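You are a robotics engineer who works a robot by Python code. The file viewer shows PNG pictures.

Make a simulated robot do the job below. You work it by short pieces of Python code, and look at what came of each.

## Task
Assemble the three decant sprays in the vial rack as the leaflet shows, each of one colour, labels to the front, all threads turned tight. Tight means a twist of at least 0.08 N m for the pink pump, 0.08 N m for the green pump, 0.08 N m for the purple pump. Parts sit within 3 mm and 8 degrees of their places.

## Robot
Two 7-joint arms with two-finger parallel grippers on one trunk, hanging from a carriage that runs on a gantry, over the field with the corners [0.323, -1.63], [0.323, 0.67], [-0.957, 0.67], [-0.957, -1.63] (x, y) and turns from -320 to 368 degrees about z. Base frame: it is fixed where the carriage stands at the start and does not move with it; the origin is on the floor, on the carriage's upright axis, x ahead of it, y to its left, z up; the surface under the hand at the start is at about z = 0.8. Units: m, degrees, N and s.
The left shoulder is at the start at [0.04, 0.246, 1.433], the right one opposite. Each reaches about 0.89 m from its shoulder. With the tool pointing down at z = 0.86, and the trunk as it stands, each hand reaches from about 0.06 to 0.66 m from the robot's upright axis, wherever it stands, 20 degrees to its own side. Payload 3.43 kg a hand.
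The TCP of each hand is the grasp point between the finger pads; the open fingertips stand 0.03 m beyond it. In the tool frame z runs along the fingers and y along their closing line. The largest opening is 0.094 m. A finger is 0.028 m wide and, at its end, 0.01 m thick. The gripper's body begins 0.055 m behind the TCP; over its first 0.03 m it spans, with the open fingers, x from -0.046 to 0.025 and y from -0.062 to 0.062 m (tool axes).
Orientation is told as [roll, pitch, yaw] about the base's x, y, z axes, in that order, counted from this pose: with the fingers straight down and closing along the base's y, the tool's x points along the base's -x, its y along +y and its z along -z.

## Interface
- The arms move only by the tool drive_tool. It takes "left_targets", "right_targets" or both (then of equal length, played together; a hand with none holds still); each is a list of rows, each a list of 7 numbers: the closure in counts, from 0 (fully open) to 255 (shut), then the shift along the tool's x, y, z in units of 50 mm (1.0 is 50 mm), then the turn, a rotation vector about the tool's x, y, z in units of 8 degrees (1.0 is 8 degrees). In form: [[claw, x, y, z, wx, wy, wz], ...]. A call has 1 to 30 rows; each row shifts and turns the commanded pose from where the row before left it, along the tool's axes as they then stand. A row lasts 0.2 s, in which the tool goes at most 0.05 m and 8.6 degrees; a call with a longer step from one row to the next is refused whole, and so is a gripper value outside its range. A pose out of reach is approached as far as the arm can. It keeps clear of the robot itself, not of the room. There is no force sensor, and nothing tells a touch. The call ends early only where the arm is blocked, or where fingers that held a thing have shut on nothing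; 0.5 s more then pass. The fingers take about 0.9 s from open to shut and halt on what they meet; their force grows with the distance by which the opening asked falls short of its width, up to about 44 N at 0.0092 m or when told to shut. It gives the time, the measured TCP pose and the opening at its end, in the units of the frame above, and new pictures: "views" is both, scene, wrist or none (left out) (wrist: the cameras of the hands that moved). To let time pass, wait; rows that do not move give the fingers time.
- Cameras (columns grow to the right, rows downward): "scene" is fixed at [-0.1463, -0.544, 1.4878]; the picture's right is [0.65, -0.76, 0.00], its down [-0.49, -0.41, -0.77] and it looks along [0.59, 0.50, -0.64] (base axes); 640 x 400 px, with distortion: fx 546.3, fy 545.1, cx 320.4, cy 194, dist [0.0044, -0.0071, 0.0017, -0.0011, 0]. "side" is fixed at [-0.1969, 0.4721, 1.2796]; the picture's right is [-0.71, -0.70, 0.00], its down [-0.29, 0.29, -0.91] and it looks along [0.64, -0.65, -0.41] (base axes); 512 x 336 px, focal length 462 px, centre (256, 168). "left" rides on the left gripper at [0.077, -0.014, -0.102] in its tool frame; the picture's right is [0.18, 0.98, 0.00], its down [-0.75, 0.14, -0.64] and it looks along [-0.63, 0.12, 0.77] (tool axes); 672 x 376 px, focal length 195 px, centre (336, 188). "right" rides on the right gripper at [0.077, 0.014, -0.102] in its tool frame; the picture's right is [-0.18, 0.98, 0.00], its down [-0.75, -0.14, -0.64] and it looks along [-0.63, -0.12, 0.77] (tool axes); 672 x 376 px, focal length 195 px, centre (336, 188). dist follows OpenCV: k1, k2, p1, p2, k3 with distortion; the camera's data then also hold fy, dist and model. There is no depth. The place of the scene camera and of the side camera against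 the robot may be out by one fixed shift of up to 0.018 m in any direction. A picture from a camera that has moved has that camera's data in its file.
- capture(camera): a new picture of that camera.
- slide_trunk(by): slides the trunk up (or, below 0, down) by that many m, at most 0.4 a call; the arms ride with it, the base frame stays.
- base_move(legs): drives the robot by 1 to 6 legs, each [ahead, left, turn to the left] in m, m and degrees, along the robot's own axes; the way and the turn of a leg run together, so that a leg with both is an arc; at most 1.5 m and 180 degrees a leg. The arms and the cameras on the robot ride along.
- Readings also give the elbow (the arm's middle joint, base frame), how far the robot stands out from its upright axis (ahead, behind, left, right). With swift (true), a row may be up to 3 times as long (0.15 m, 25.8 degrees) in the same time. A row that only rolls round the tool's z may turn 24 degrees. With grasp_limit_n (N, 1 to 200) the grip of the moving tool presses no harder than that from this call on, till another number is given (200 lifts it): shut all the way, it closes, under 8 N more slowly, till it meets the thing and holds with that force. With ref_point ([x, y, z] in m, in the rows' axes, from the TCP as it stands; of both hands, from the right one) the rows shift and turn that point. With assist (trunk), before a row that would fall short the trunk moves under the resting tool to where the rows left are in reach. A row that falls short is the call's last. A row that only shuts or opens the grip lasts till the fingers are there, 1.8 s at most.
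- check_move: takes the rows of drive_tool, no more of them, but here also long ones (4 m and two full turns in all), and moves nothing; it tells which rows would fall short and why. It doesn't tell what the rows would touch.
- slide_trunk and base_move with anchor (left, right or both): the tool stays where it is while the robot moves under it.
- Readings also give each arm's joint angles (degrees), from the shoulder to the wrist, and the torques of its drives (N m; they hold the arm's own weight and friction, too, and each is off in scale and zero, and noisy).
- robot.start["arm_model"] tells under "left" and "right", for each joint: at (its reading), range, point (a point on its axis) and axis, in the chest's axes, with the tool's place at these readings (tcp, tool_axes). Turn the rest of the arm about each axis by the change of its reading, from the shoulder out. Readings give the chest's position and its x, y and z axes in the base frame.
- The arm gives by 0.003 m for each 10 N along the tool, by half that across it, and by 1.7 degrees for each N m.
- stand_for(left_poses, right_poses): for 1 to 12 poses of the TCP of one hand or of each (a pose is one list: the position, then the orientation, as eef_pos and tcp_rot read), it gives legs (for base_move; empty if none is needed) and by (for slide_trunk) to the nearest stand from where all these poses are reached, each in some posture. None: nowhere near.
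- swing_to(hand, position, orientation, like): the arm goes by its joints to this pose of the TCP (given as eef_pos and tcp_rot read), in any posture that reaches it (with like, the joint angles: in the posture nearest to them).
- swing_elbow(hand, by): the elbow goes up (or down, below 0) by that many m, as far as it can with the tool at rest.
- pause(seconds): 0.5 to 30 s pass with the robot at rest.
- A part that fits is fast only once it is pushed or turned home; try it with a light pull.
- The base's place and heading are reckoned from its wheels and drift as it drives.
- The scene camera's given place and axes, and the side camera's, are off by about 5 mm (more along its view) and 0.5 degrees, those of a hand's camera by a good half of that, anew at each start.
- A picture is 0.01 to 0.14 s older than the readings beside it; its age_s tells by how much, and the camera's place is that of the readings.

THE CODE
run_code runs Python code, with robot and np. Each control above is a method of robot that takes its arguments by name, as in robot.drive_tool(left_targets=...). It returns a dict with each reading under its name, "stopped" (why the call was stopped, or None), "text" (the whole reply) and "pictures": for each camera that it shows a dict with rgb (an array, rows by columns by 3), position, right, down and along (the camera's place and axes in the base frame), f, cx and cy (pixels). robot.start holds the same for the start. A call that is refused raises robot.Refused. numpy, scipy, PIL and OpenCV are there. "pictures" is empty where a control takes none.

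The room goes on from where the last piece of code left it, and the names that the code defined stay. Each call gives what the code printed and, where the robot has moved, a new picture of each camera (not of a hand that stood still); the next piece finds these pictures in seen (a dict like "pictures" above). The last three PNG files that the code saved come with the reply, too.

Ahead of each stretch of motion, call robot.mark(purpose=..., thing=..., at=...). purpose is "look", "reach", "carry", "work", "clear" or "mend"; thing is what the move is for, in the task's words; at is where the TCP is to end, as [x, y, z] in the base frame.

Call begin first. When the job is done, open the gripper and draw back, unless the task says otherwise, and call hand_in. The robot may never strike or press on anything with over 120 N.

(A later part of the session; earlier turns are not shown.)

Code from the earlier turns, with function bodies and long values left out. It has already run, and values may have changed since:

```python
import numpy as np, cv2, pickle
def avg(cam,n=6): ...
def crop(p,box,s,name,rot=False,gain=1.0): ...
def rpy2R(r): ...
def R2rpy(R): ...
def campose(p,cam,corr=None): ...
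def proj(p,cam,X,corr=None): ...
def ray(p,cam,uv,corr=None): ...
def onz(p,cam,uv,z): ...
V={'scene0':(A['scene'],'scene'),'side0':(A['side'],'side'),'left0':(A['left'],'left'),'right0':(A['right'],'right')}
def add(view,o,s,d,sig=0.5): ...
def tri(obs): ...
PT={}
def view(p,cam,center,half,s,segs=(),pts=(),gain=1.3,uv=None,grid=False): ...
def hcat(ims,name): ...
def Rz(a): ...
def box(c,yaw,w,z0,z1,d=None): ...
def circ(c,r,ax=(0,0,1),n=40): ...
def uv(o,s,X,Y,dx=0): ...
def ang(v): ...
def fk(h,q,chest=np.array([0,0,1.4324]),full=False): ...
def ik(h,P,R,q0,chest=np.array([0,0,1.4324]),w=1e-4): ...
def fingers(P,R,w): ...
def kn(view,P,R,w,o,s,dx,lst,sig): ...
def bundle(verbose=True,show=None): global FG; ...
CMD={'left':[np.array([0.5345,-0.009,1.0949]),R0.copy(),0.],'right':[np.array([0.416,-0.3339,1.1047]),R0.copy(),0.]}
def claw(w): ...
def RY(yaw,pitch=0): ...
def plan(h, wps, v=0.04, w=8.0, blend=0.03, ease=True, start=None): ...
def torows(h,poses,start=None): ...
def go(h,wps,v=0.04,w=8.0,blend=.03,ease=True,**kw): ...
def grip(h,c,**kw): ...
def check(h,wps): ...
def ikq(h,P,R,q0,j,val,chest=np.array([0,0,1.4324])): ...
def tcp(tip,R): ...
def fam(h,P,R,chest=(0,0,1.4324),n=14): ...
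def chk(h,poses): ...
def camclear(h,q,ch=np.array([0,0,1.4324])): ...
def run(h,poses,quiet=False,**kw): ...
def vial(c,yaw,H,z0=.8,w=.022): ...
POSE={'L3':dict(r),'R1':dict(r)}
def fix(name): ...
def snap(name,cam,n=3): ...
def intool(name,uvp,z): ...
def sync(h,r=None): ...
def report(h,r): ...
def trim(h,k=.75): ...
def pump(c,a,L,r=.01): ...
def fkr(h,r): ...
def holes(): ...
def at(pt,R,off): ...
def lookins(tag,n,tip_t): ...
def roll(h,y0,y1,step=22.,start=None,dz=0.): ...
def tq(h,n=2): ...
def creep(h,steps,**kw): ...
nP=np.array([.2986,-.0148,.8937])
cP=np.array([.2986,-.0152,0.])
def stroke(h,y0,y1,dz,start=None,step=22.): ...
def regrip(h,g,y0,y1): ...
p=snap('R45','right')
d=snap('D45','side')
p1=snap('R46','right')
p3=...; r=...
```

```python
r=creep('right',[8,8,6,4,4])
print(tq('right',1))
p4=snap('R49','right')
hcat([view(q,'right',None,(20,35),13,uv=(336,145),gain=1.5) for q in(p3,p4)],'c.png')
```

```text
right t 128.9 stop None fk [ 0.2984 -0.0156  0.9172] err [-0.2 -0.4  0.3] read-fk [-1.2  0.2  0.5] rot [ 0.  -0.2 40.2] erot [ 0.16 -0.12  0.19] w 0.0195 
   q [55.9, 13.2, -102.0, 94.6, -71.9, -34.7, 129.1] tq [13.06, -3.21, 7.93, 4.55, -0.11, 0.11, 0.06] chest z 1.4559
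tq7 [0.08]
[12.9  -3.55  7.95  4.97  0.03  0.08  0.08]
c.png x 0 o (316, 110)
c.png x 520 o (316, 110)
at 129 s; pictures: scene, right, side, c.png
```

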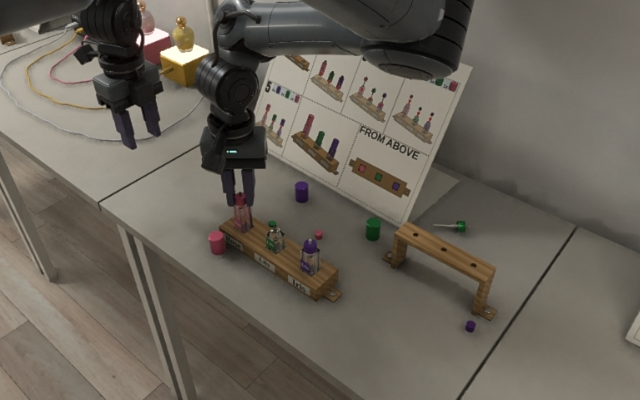

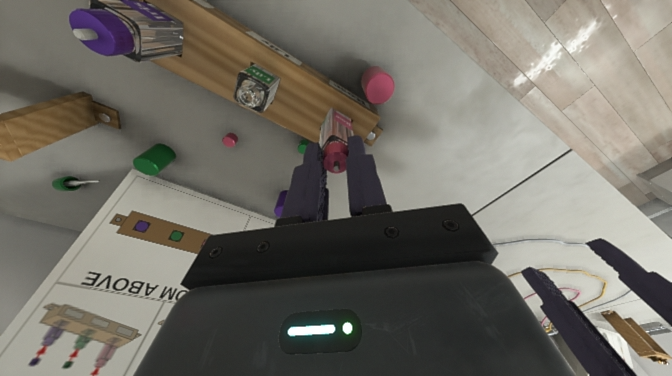

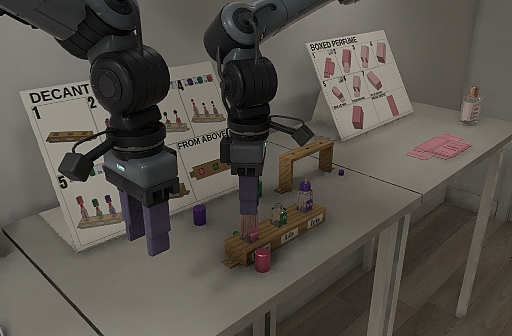

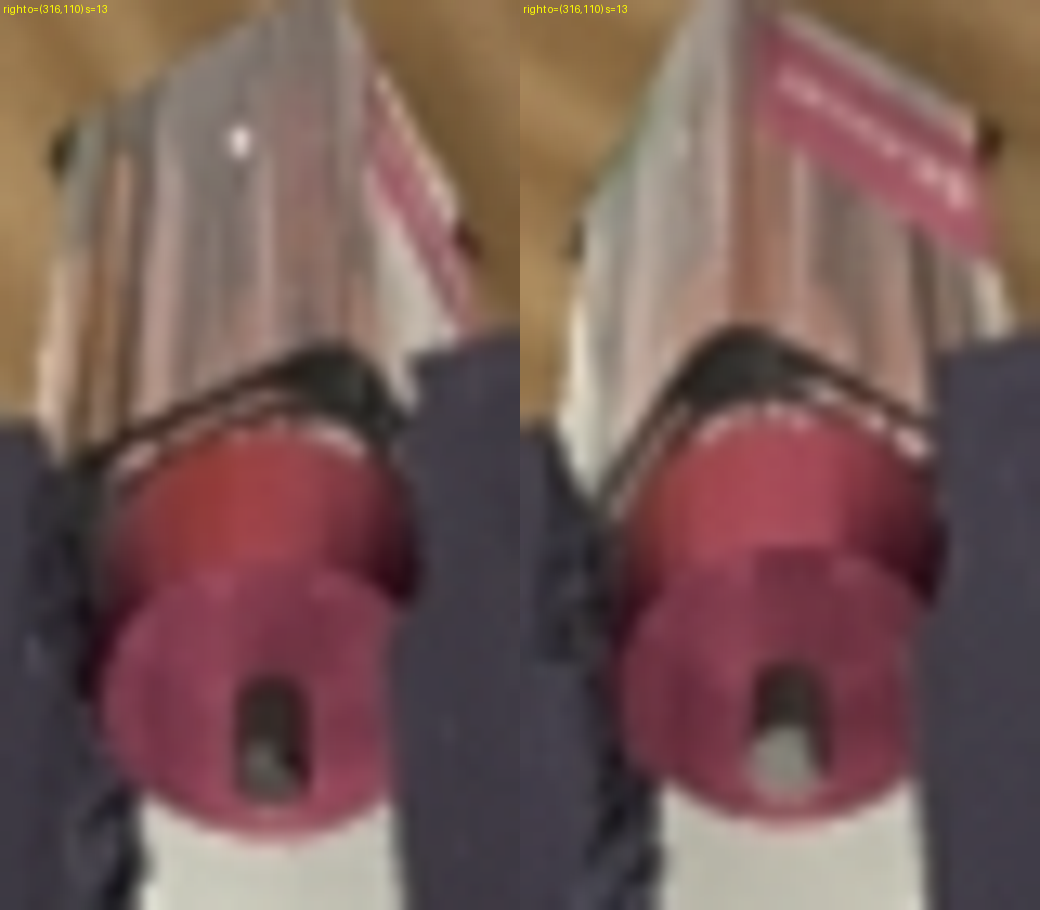

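```python
r=creep('right',[5,5,5])
print(tq('right',1))
p5=snap('R50','right')
hcat([view(q,'right',None,(20,35),13,uv=(336,145),gain=1.5) for q in(p3,p4,p5)],'c.png')
```

```text
right t 130.4 stop None fk [ 0.2985 -0.0153  0.9175] err [-0.1 -0.1  0.6] read-fk [-1.6 -0.2  0.2] rot [-0.  -0.4 25.4] erot [ 0.14 -0.34  0.36] w 0.0193 
   q [53.6, 13.7, -99.0, 94.3, -73.8, -36.8, 142.7] tq [13.34, -3.5, 7.45, 4.58, -0.03, 0.27, 0.14] chest z 1.4559
tq7 [0.09]
[13.34 -3.64  7.59  4.77  0.04  0.17  0.09]
c.png x 0 o (316, 110)
c.png x 520 o (316, 110)
c.png x 1040 o (316, 110)
at 131 s; pictures: scene, right, side, c.png
```

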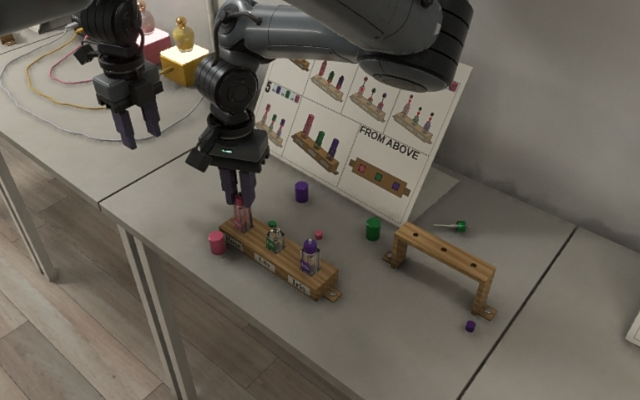

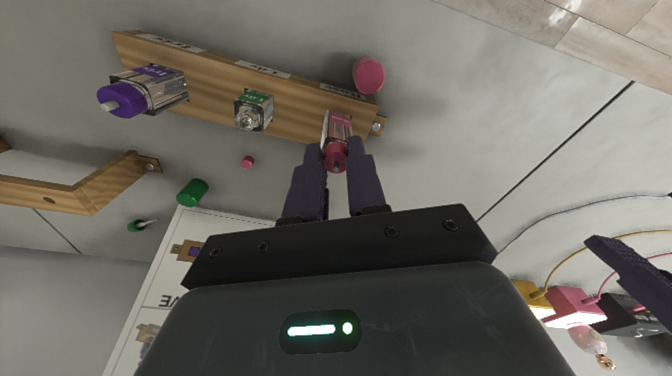

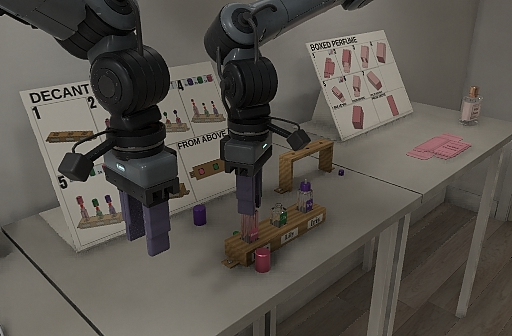

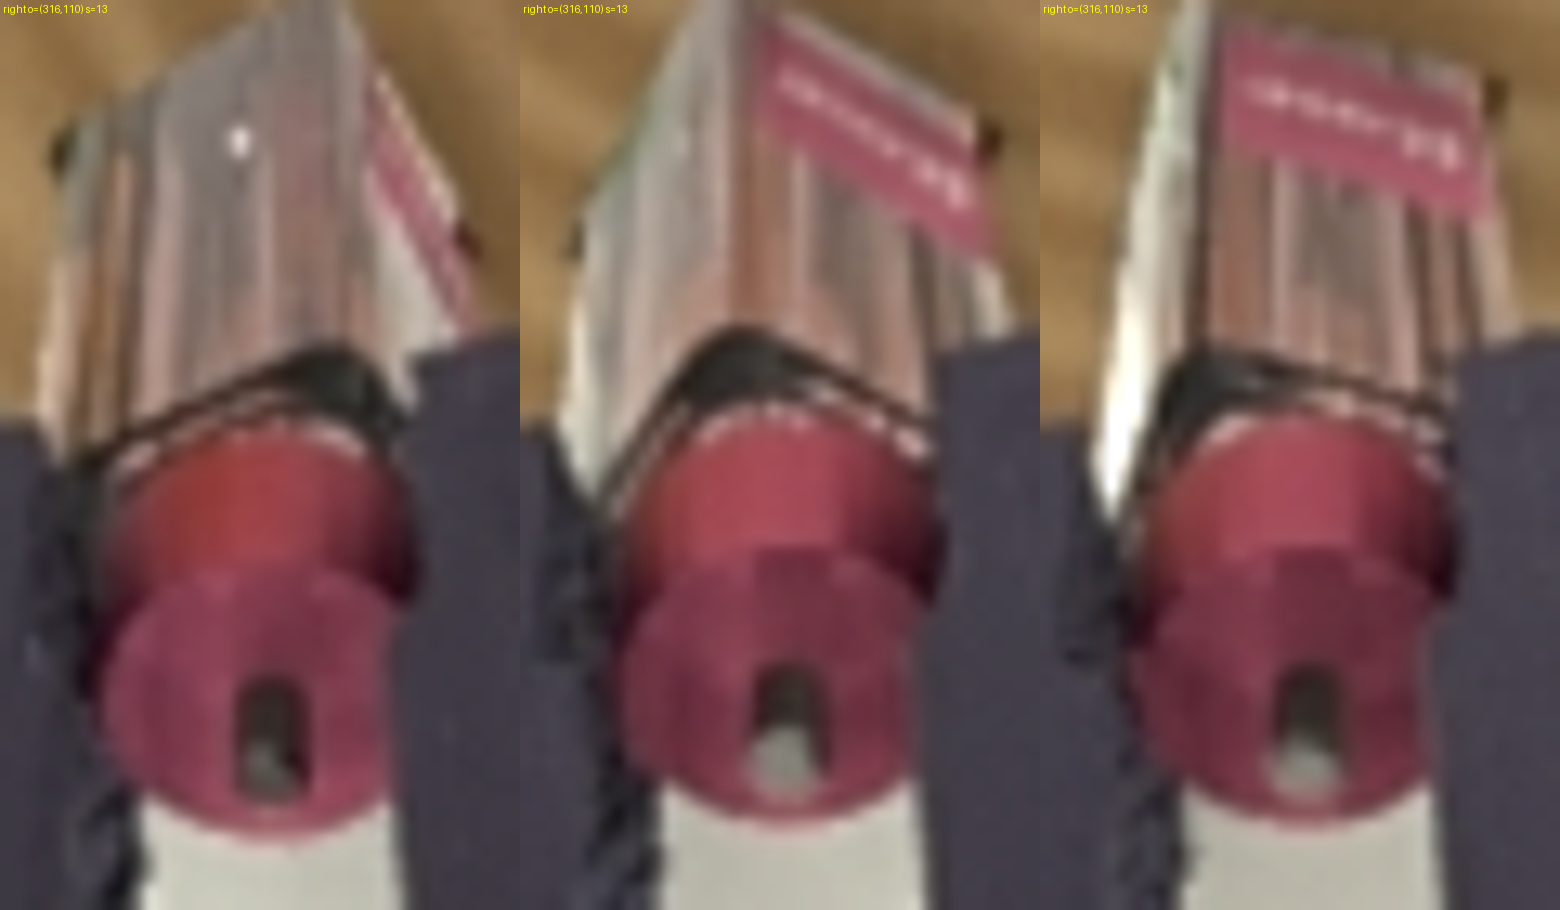

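```python
r=creep('right',[5,4,4])
print(tq('right',1))
p6=snap('R51','right')
hcat([view(q,'right',None,(20,35),13,uv=(336,145),gain=1.5) for q in(p4,p5,p6)],'c.png')
p=V['R40'][0]
hcat([view(p,'right',None,(30,50),10,pts=[PT['tipG'],PT['stemG']],uv=(178,50),gain=1.5)],'a.png')
```

```text
right t 131.8 stop None fk [ 0.2991 -0.015   0.9177] err [0.5 0.2 0.8] read-fk [-1.8 -0.6 -0. ] rot [ 0.3 -0.2 12.2] erot [ 0.37 -0.09  0.24] w 0.0195 
   q [51.6, 14.2, -96.2, 93.9, -75.2, -38.1, 154.3] tq [12.93, -3.31, 7.36, 4.81, 0.05, 0.03, 0.08] chest z 1.4559
tq7 [0.08]
[13.17 -3.54  7.37  5.27  0.04  0.09  0.08]
c.png x 0 o (316, 110)
c.png x 520 o (316, 110)
c.png x 1040 o (316, 110)
a.png x 0 o (148, 0)
at 132 s; pictures: scene, right, side, c.png, a.png
```

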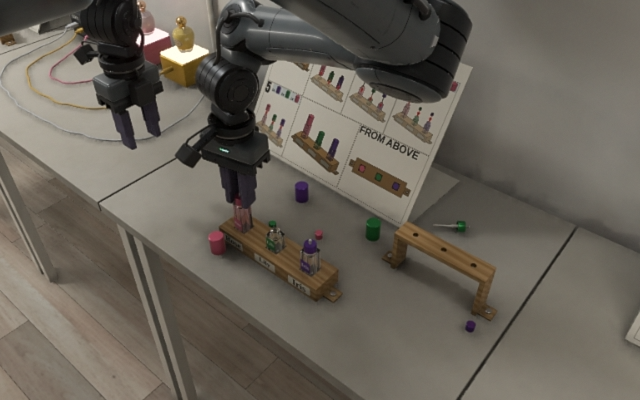

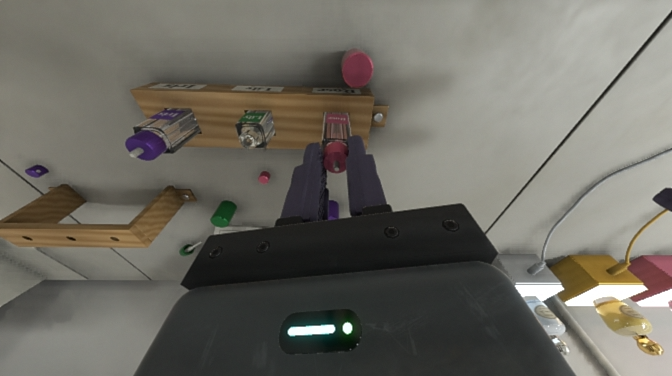

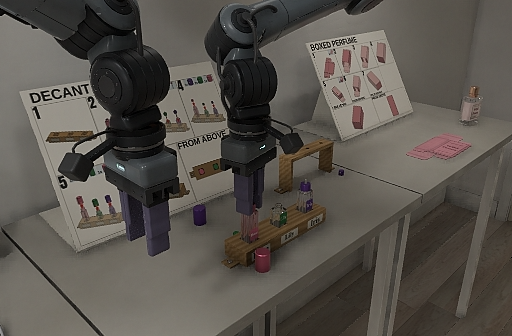

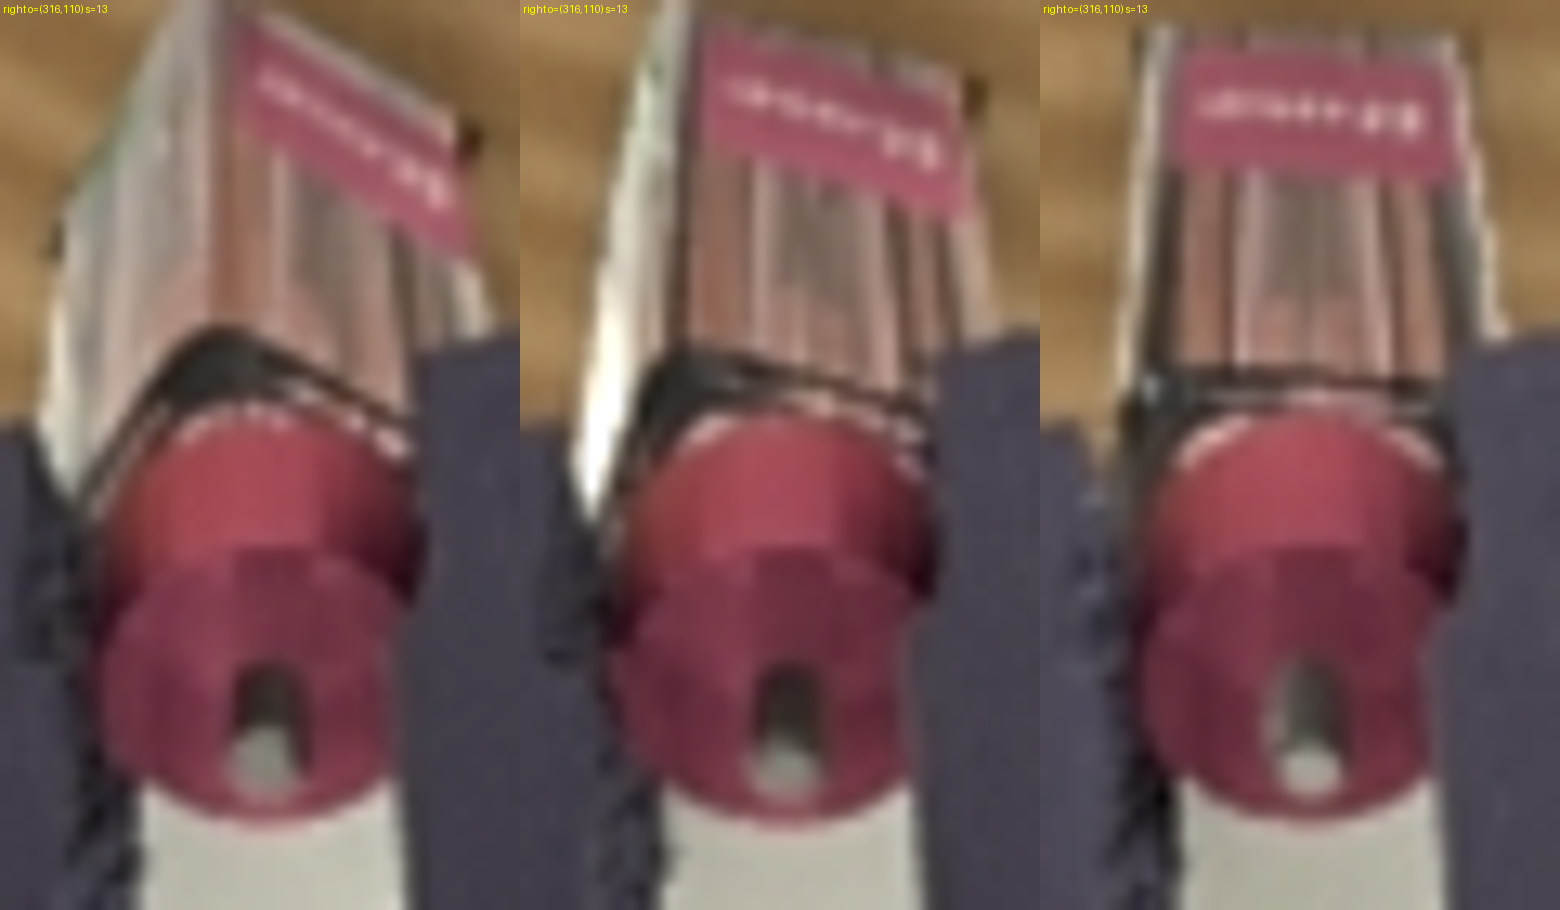

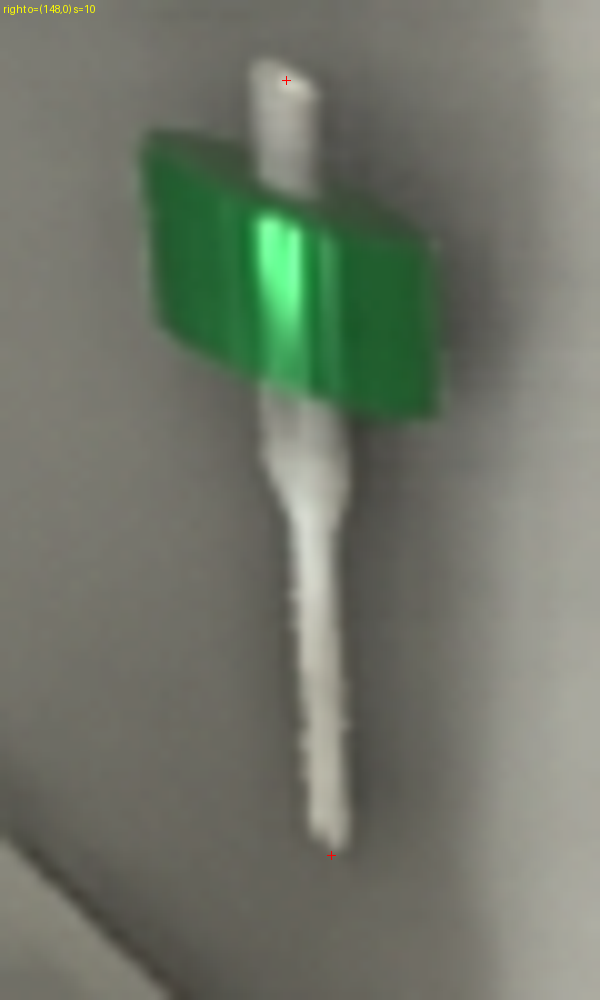

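```python
p_,R_,c_=CMD['right']
r=run('right',[(p_,R_,255)]+[(p_,Rz(-a)@R_,255) for a in(3,6,8)],grasp_limit_n=28)
print(tq('right',2))
p7=snap('R52','right')
hcat([view(q,'right',None,(20,35),13,uv=(336,145),gain=1.5) for q in(p5,p6,p7)],'c.png')
```

```text
right t 133.4 stop None fk [ 0.2991 -0.0148  0.9176] err [0.5 0.4 0.7] read-fk [-1.6 -0.7  0.1] rot [ 0.2 -0.2  4.2] erot [ 0.21 -0.14  0.17] w 0.0192 
   q [51.2, 14.1, -95.7, 93.7, -75.7, -38.5, 162.3] tq [12.7, -3.09, 7.81, 5.35, 0.03, 0.12, 0.02] chest z 1.456
tq7 [0.02, 0.02]
[13.09  -2.965  7.525  5.415  0.075  0.13   0.02 ]
c.png x 0 o (316, 110)
c.png x 520 o (316, 110)
c.png x 1040 o (316, 110)
at 134 s; pictures: scene, right, side, c.png
```

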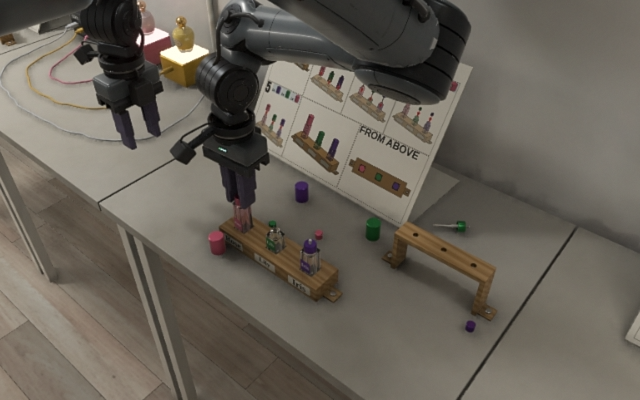

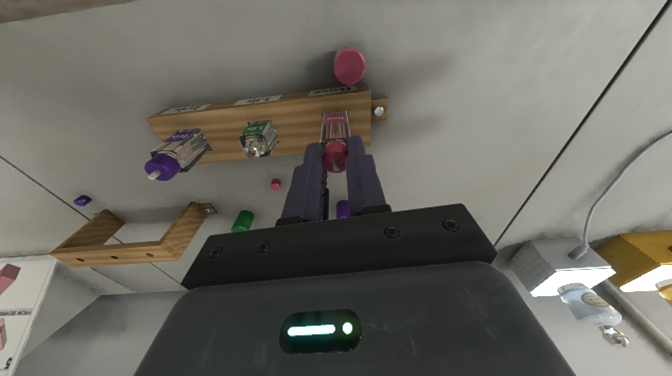

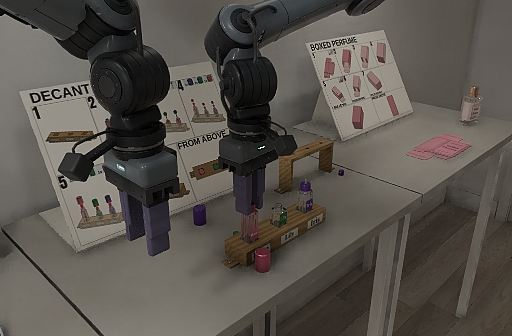

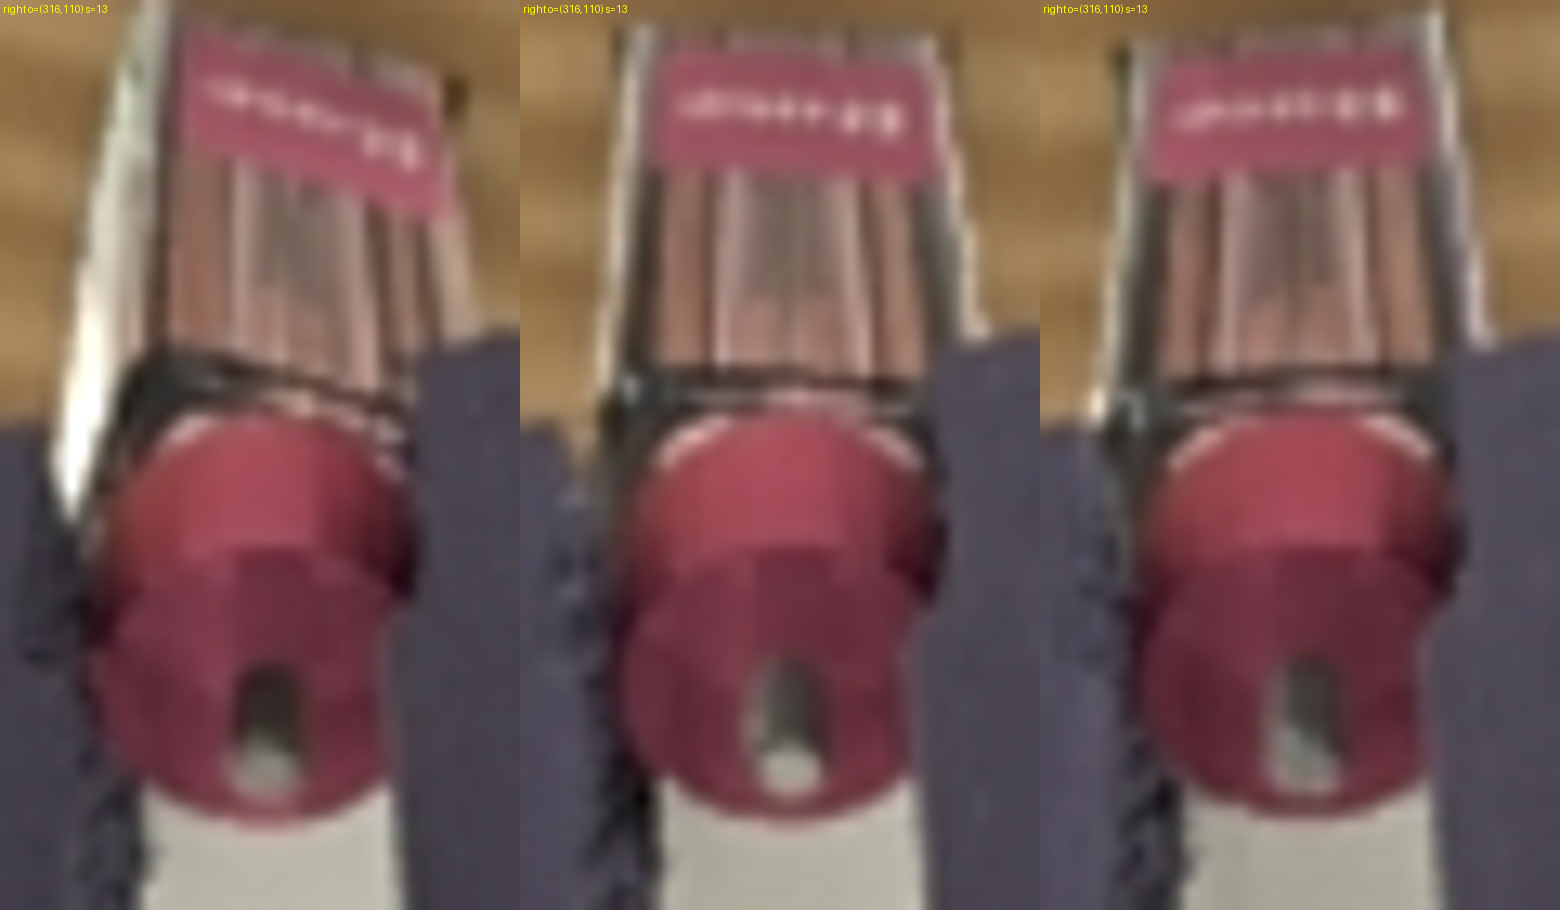

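```python
for i in range(3):
    r=creep('right',[.7])
    if r['right_joint torques'][6]>.16: break
```

```text
right t 134.8 stop None fk [ 0.2989 -0.0149  0.9176] err [0.3 0.3 0.7] read-fk [-1.4 -0.6  0.1] rot [ 0.2 -0.2  3.6] erot [ 0.18 -0.14  0.28] w 0.019 
   q [51.1, 14.1, -95.6, 93.7, -75.8, -38.6, 162.9] tq [12.92, -3.12, 7.59, 5.08, -0.06, 0.07, 0.02] chest z 1.4561
right t 135.1 stop None fk [ 0.2988 -0.0145  0.9175] err [0.2 0.7 0.6] read-fk [-1.2 -1.   0.2] rot [ 0.2 -0.2  3.1] erot [ 0.23 -0.17  0.51] w 0.019 
   q [51.0, 14.1, -95.5, 93.7, -75.8, -38.7, 163.3] tq [12.59, -3.07, 7.4, 4.91, -0.03, 0.1, 0.02] chest z 1.4561
right t 135.5 stop None fk [ 0.2993 -0.0149  0.9176] err [0.7 0.3 0.7] read-fk [-1.8 -0.6  0.1] rot [ 0.1 -0.2  2.1] erot [ 0.14 -0.19  0.24] w 0.019 
   q [50.9, 14.1, -95.3, 93.6, -76.0, -38.8, 164.2] tq [12.39, -3.04, 7.38, 5.22, 0.0, 0.11, 0.05] chest z 1.4561
at 136 s; pictures: scene, side
```

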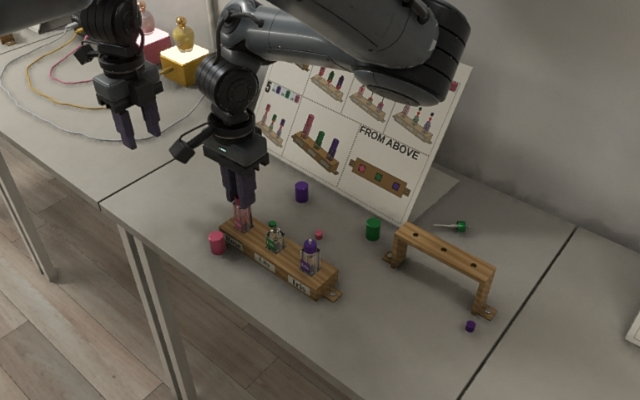

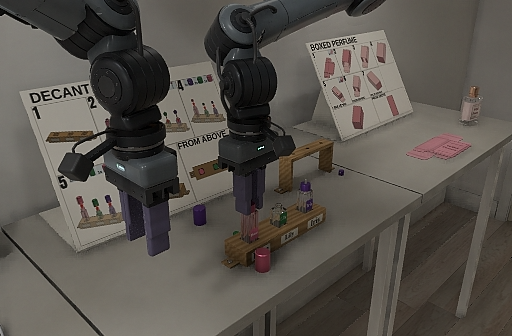

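```python
from scipy.ndimage import map_coordinates
snap('R53','right')
def samp(p,cam,X):
    u=proj(p,cam,X)-.5;im=p['rgb'].astype(float)
    return np.stack([map_coordinates(im[...,k],[u[:,1],u[:,0]],order=3) for k in range(3)],1)
def labeledge(name,yc,z,col):
    p=V[name][0];ys=np.linspace(-.007,.007,15);xs=np.linspace(.2835,.2925,91);out=[]
    X=np.array([[x,yc+y,z] for y in ys for x in xs]);c=samp(p,'right',X).reshape(15,91,3)
    f=((c[...,0]+c[...,2])/2-c[...,1])/c.mean(2)
    for y,ff in zip(ys,f):
        i0=np.argmax(ff[:50]);hi=ff[i0];lo=np.min(ff[i0:]);m=(hi+lo)/2;i=i0+np.argmax(ff[i0:]<m)
        out.append(np.interp(m,[ff[i],ff[i-1]],[xs[i],xs[i-1]]))
    k,b=np.polyfit(ys,out,1);return -np.degrees(k),b*1000,np.std(np.polyval([k,b],ys)-out)*1000
for n in['R26','R30','R31','R35','R36','R37']: print(n,R2rpy(fkr('right',POSE[n])[1])[2].round(1),POSE[n]['right_gripper_width'],np.round(labeledge(n,-.164,.8545,0),2))
for n in['R44','R46','R49','R50','R51','R52','R53']: print(n,R2rpy(fkr('right',POSE[n])[1])[2].round(1),POSE[n]['right_gripper_width'],np.round(labeledge(n,-.015,.8545,0),2))
hcat([view(V[n][0],'right',None,(20,35),13,uv=(336,145),gain=1.5) for n in('R46','R52','R53')],'c.png')
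```

```text
R26 9.9 0.0193 [ -1.76 287.02   0.17]
R30 45.0 0.0196 [ -2.78 286.69   0.14]
R31 -5.3 0.0194 [ -1.47 286.82   0.1 ]
R35 55.2 0.0195 [-12.87 287.64   0.83]
R36 42.4 0.0196 [ -2.33 285.67   0.14]
R37 27.4 0.0194 [ -2.71 285.74   0.11]
R44 9.7 0.0193 [ -1.67 287.91   0.11]
R46 9.8 0.0197 [ -1.78 287.41   0.12]
R49 40.2 0.0195 [ -3.85 286.36   0.15]
R50 25.4 0.0193 [ -3.62 286.97   0.18]
R51 12.2 0.0195 [ -2.64 287.09   0.11]
R52 4.2 0.0192 [ -2.24 286.93   0.15]
R53 2.1 0.019 [ -1.92 287.12   0.21]
c.png x 0 o (316, 110)
c.png x 520 o (316, 110)
c.png x 1040 o (316, 110)
at 136 s; pictures: c.png
```

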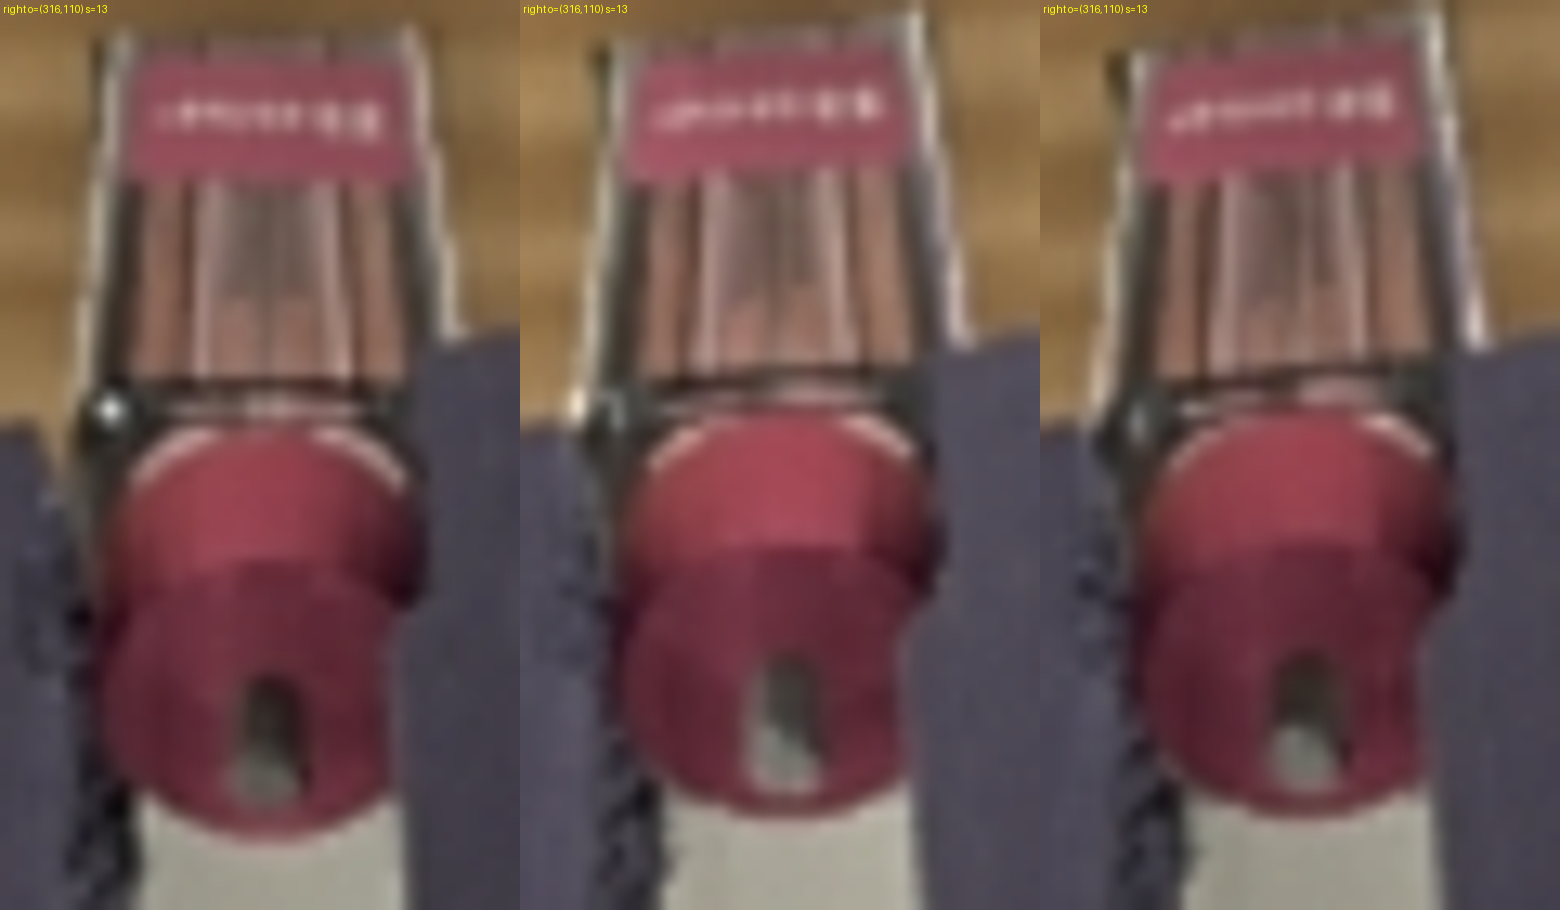

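```python
d0=snap('D53','side');s0=snap('S53','scene')
p_,R_,c_=CMD['right']
r=run('right',[(p_+[0,0,.002],R_,255),(p_+[0,0,.0045],R_,255)])
p=snap('R54','right');d=snap('D54','side');s=snap('S54','scene')
hcat([view(V[n][0],'right',None,(20,35),13,uv=(336,145),gain=1.5) for n in('R53','R54')],'c.png')
c=nP-[0,0,.03]
hcat([view(s0,'scene',c,(14,26),14,gain=1.5),view(s,'scene',c,(14,26),14,gain=1.5),view(d0,'side',c,(13,26),14,gain=1.5),view(d,'side',c,(13,26),14,gain=1.5)],'a.png')
```

```text
right t 136.2 stop None fk [ 0.2993 -0.0147  0.9217] err [0.7 0.5 0.3] read-fk [-0.7 -0.8 -0.7] rot [ 0.2 -0.3  1.9] erot [ 0.23 -0.27  0.05] w 0.019 
   q [51.1, 14.2, -95.0, 94.3, -76.7, -38.8, 165.1] tq [13.69, -2.89, 7.78, 5.88, -0.1, 0.25, 0.03] chest z 1.4561
c.png x 0 o (316, 110)
c.png x 520 o (316, 110)
a.png x 0 o (229, 186)
a.png x 392 o (229, 186)
a.png x 784 o (237, 195)
a.png x 1148 o (237, 195)
at 136 s; pictures: scene, right, side, c.png, a.png
```

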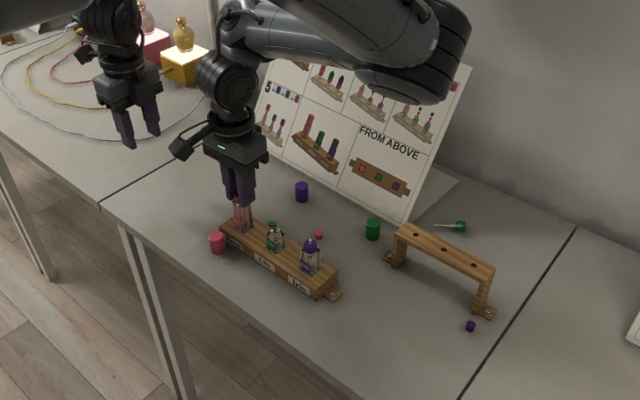

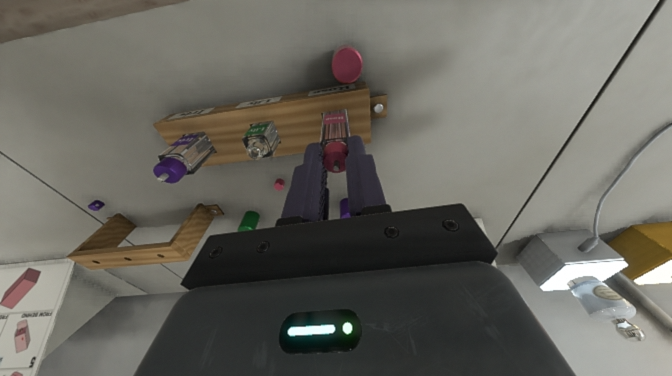

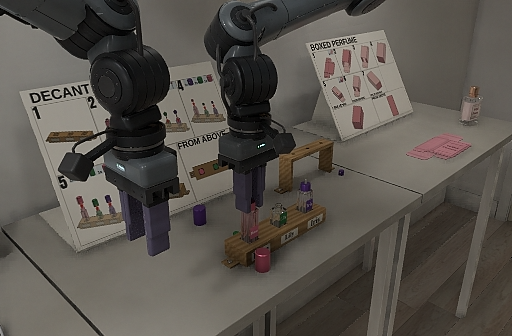

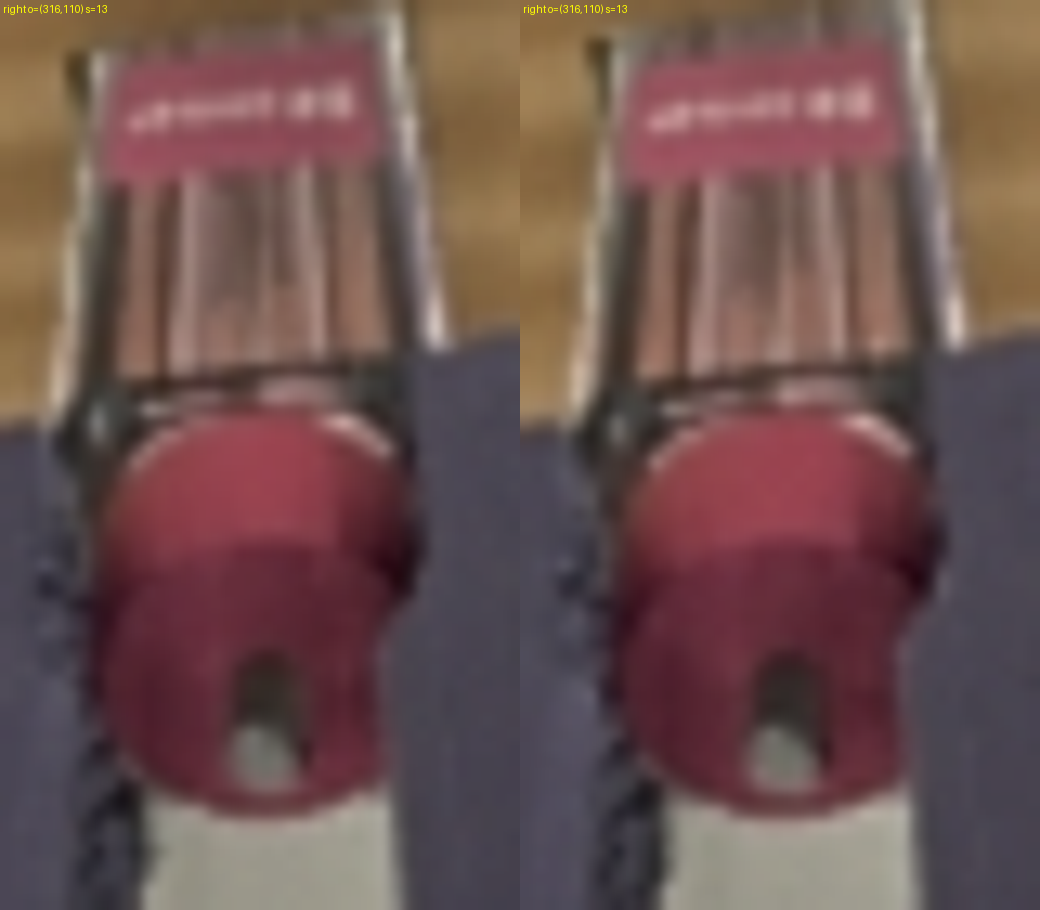

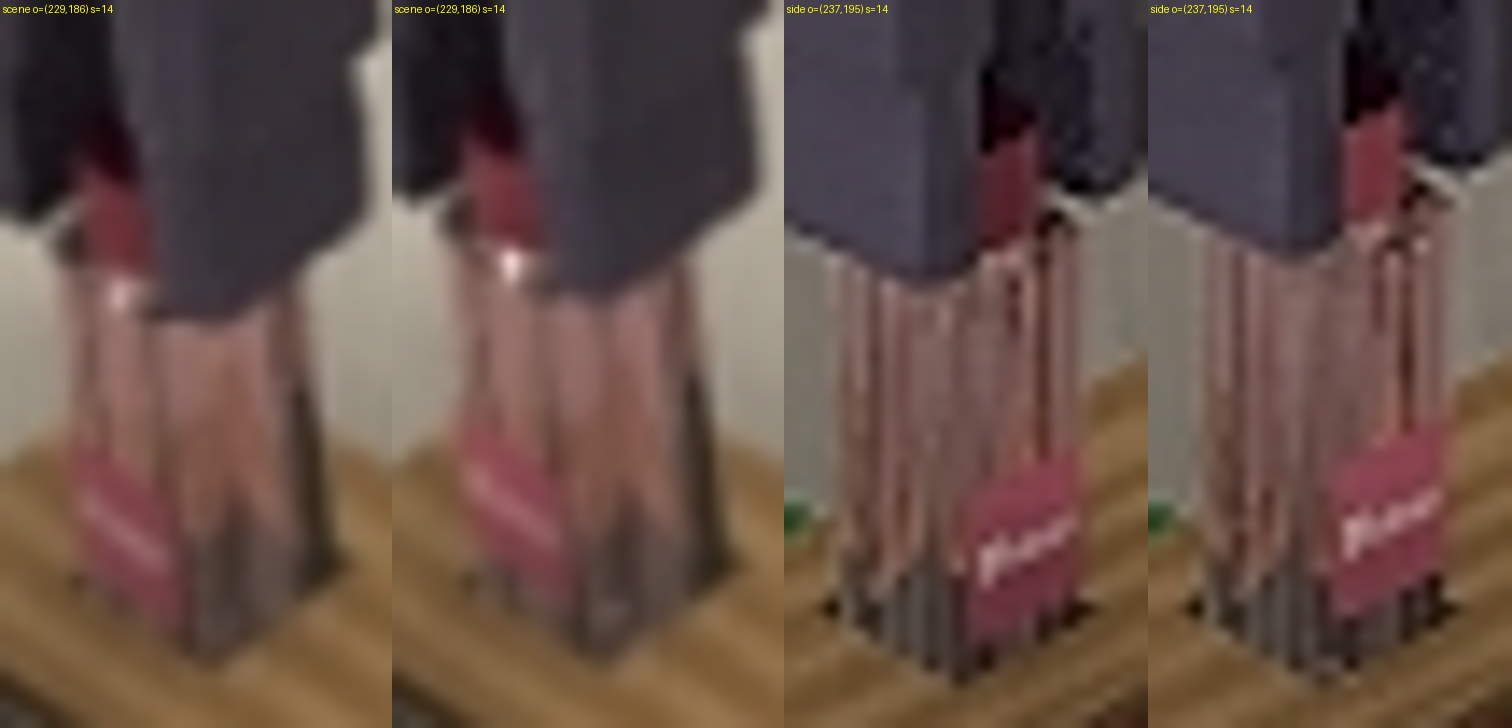

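```python
g=cP+[0,0,.9168]
r=run('right',[(p_+[0,0,.001],R_,255),(p_-[0,0,.0003],R_,255)],quiet=True,grasp_limit_n=20)
r=run('right',regrip('right',g,2,100))
snap('R55','right');snap('D55','side')
for i in range(2):
    r=creep('right',[5,5,5])
    snap('R56%d'%i,'right')
    if r['right_joint torques'][6]>.15: break
hcat([view(V[n][0],'right',None,(20,35),13,uv=(336,145),gain=1.5) for n in('R55','R560','R56%d'%i)],'c.png')
hcat([view(V[n][0],'side',nP,(12,22),20,gain=1.5) for n in('D43','D45','D55')],'a.png')
```

```text
right t 140.0 stop None fk [ 0.2989 -0.0147  0.9179] err [0.3 0.5 1.1] read-fk [-0.2 -0.5 -1.1] rot [ -0.   -0.3 100. ] erot [ 0.25  0.04 -0.03] w 0.0197 
   q [63.7, 10.4, -112.0, 95.8, -65.3, -28.3, 74.2] tq [13.78, -2.74, 7.62, 3.99, 0.06, 0.14, 0.01] chest z 1.4538
right t 141.1 stop None fk [ 0.2981 -0.0145  0.9176] err [-0.5  0.7  0.8] read-fk [ 0.2 -0.7 -0.9] rot [ 0.  -0.3 85.4] erot [0.3  0.01 0.42] w 0.0195 
   q [62.0, 11.1, -109.9, 95.6, -66.7, -29.7, 87.7] tq [13.56, -2.13, 7.65, 4.2, -0.01, 0.12, 0.19] chest z 1.4541
c.png x 0 o (316, 110)
c.png x 520 o (316, 110)
c.png x 1040 o (316, 110)
a.png x 0 o (238, 184)
a.png x 480 o (238, 184)
a.png x 960 o (238, 184)
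at 141 s; pictures: scene, right, side, c.png, a.png
```

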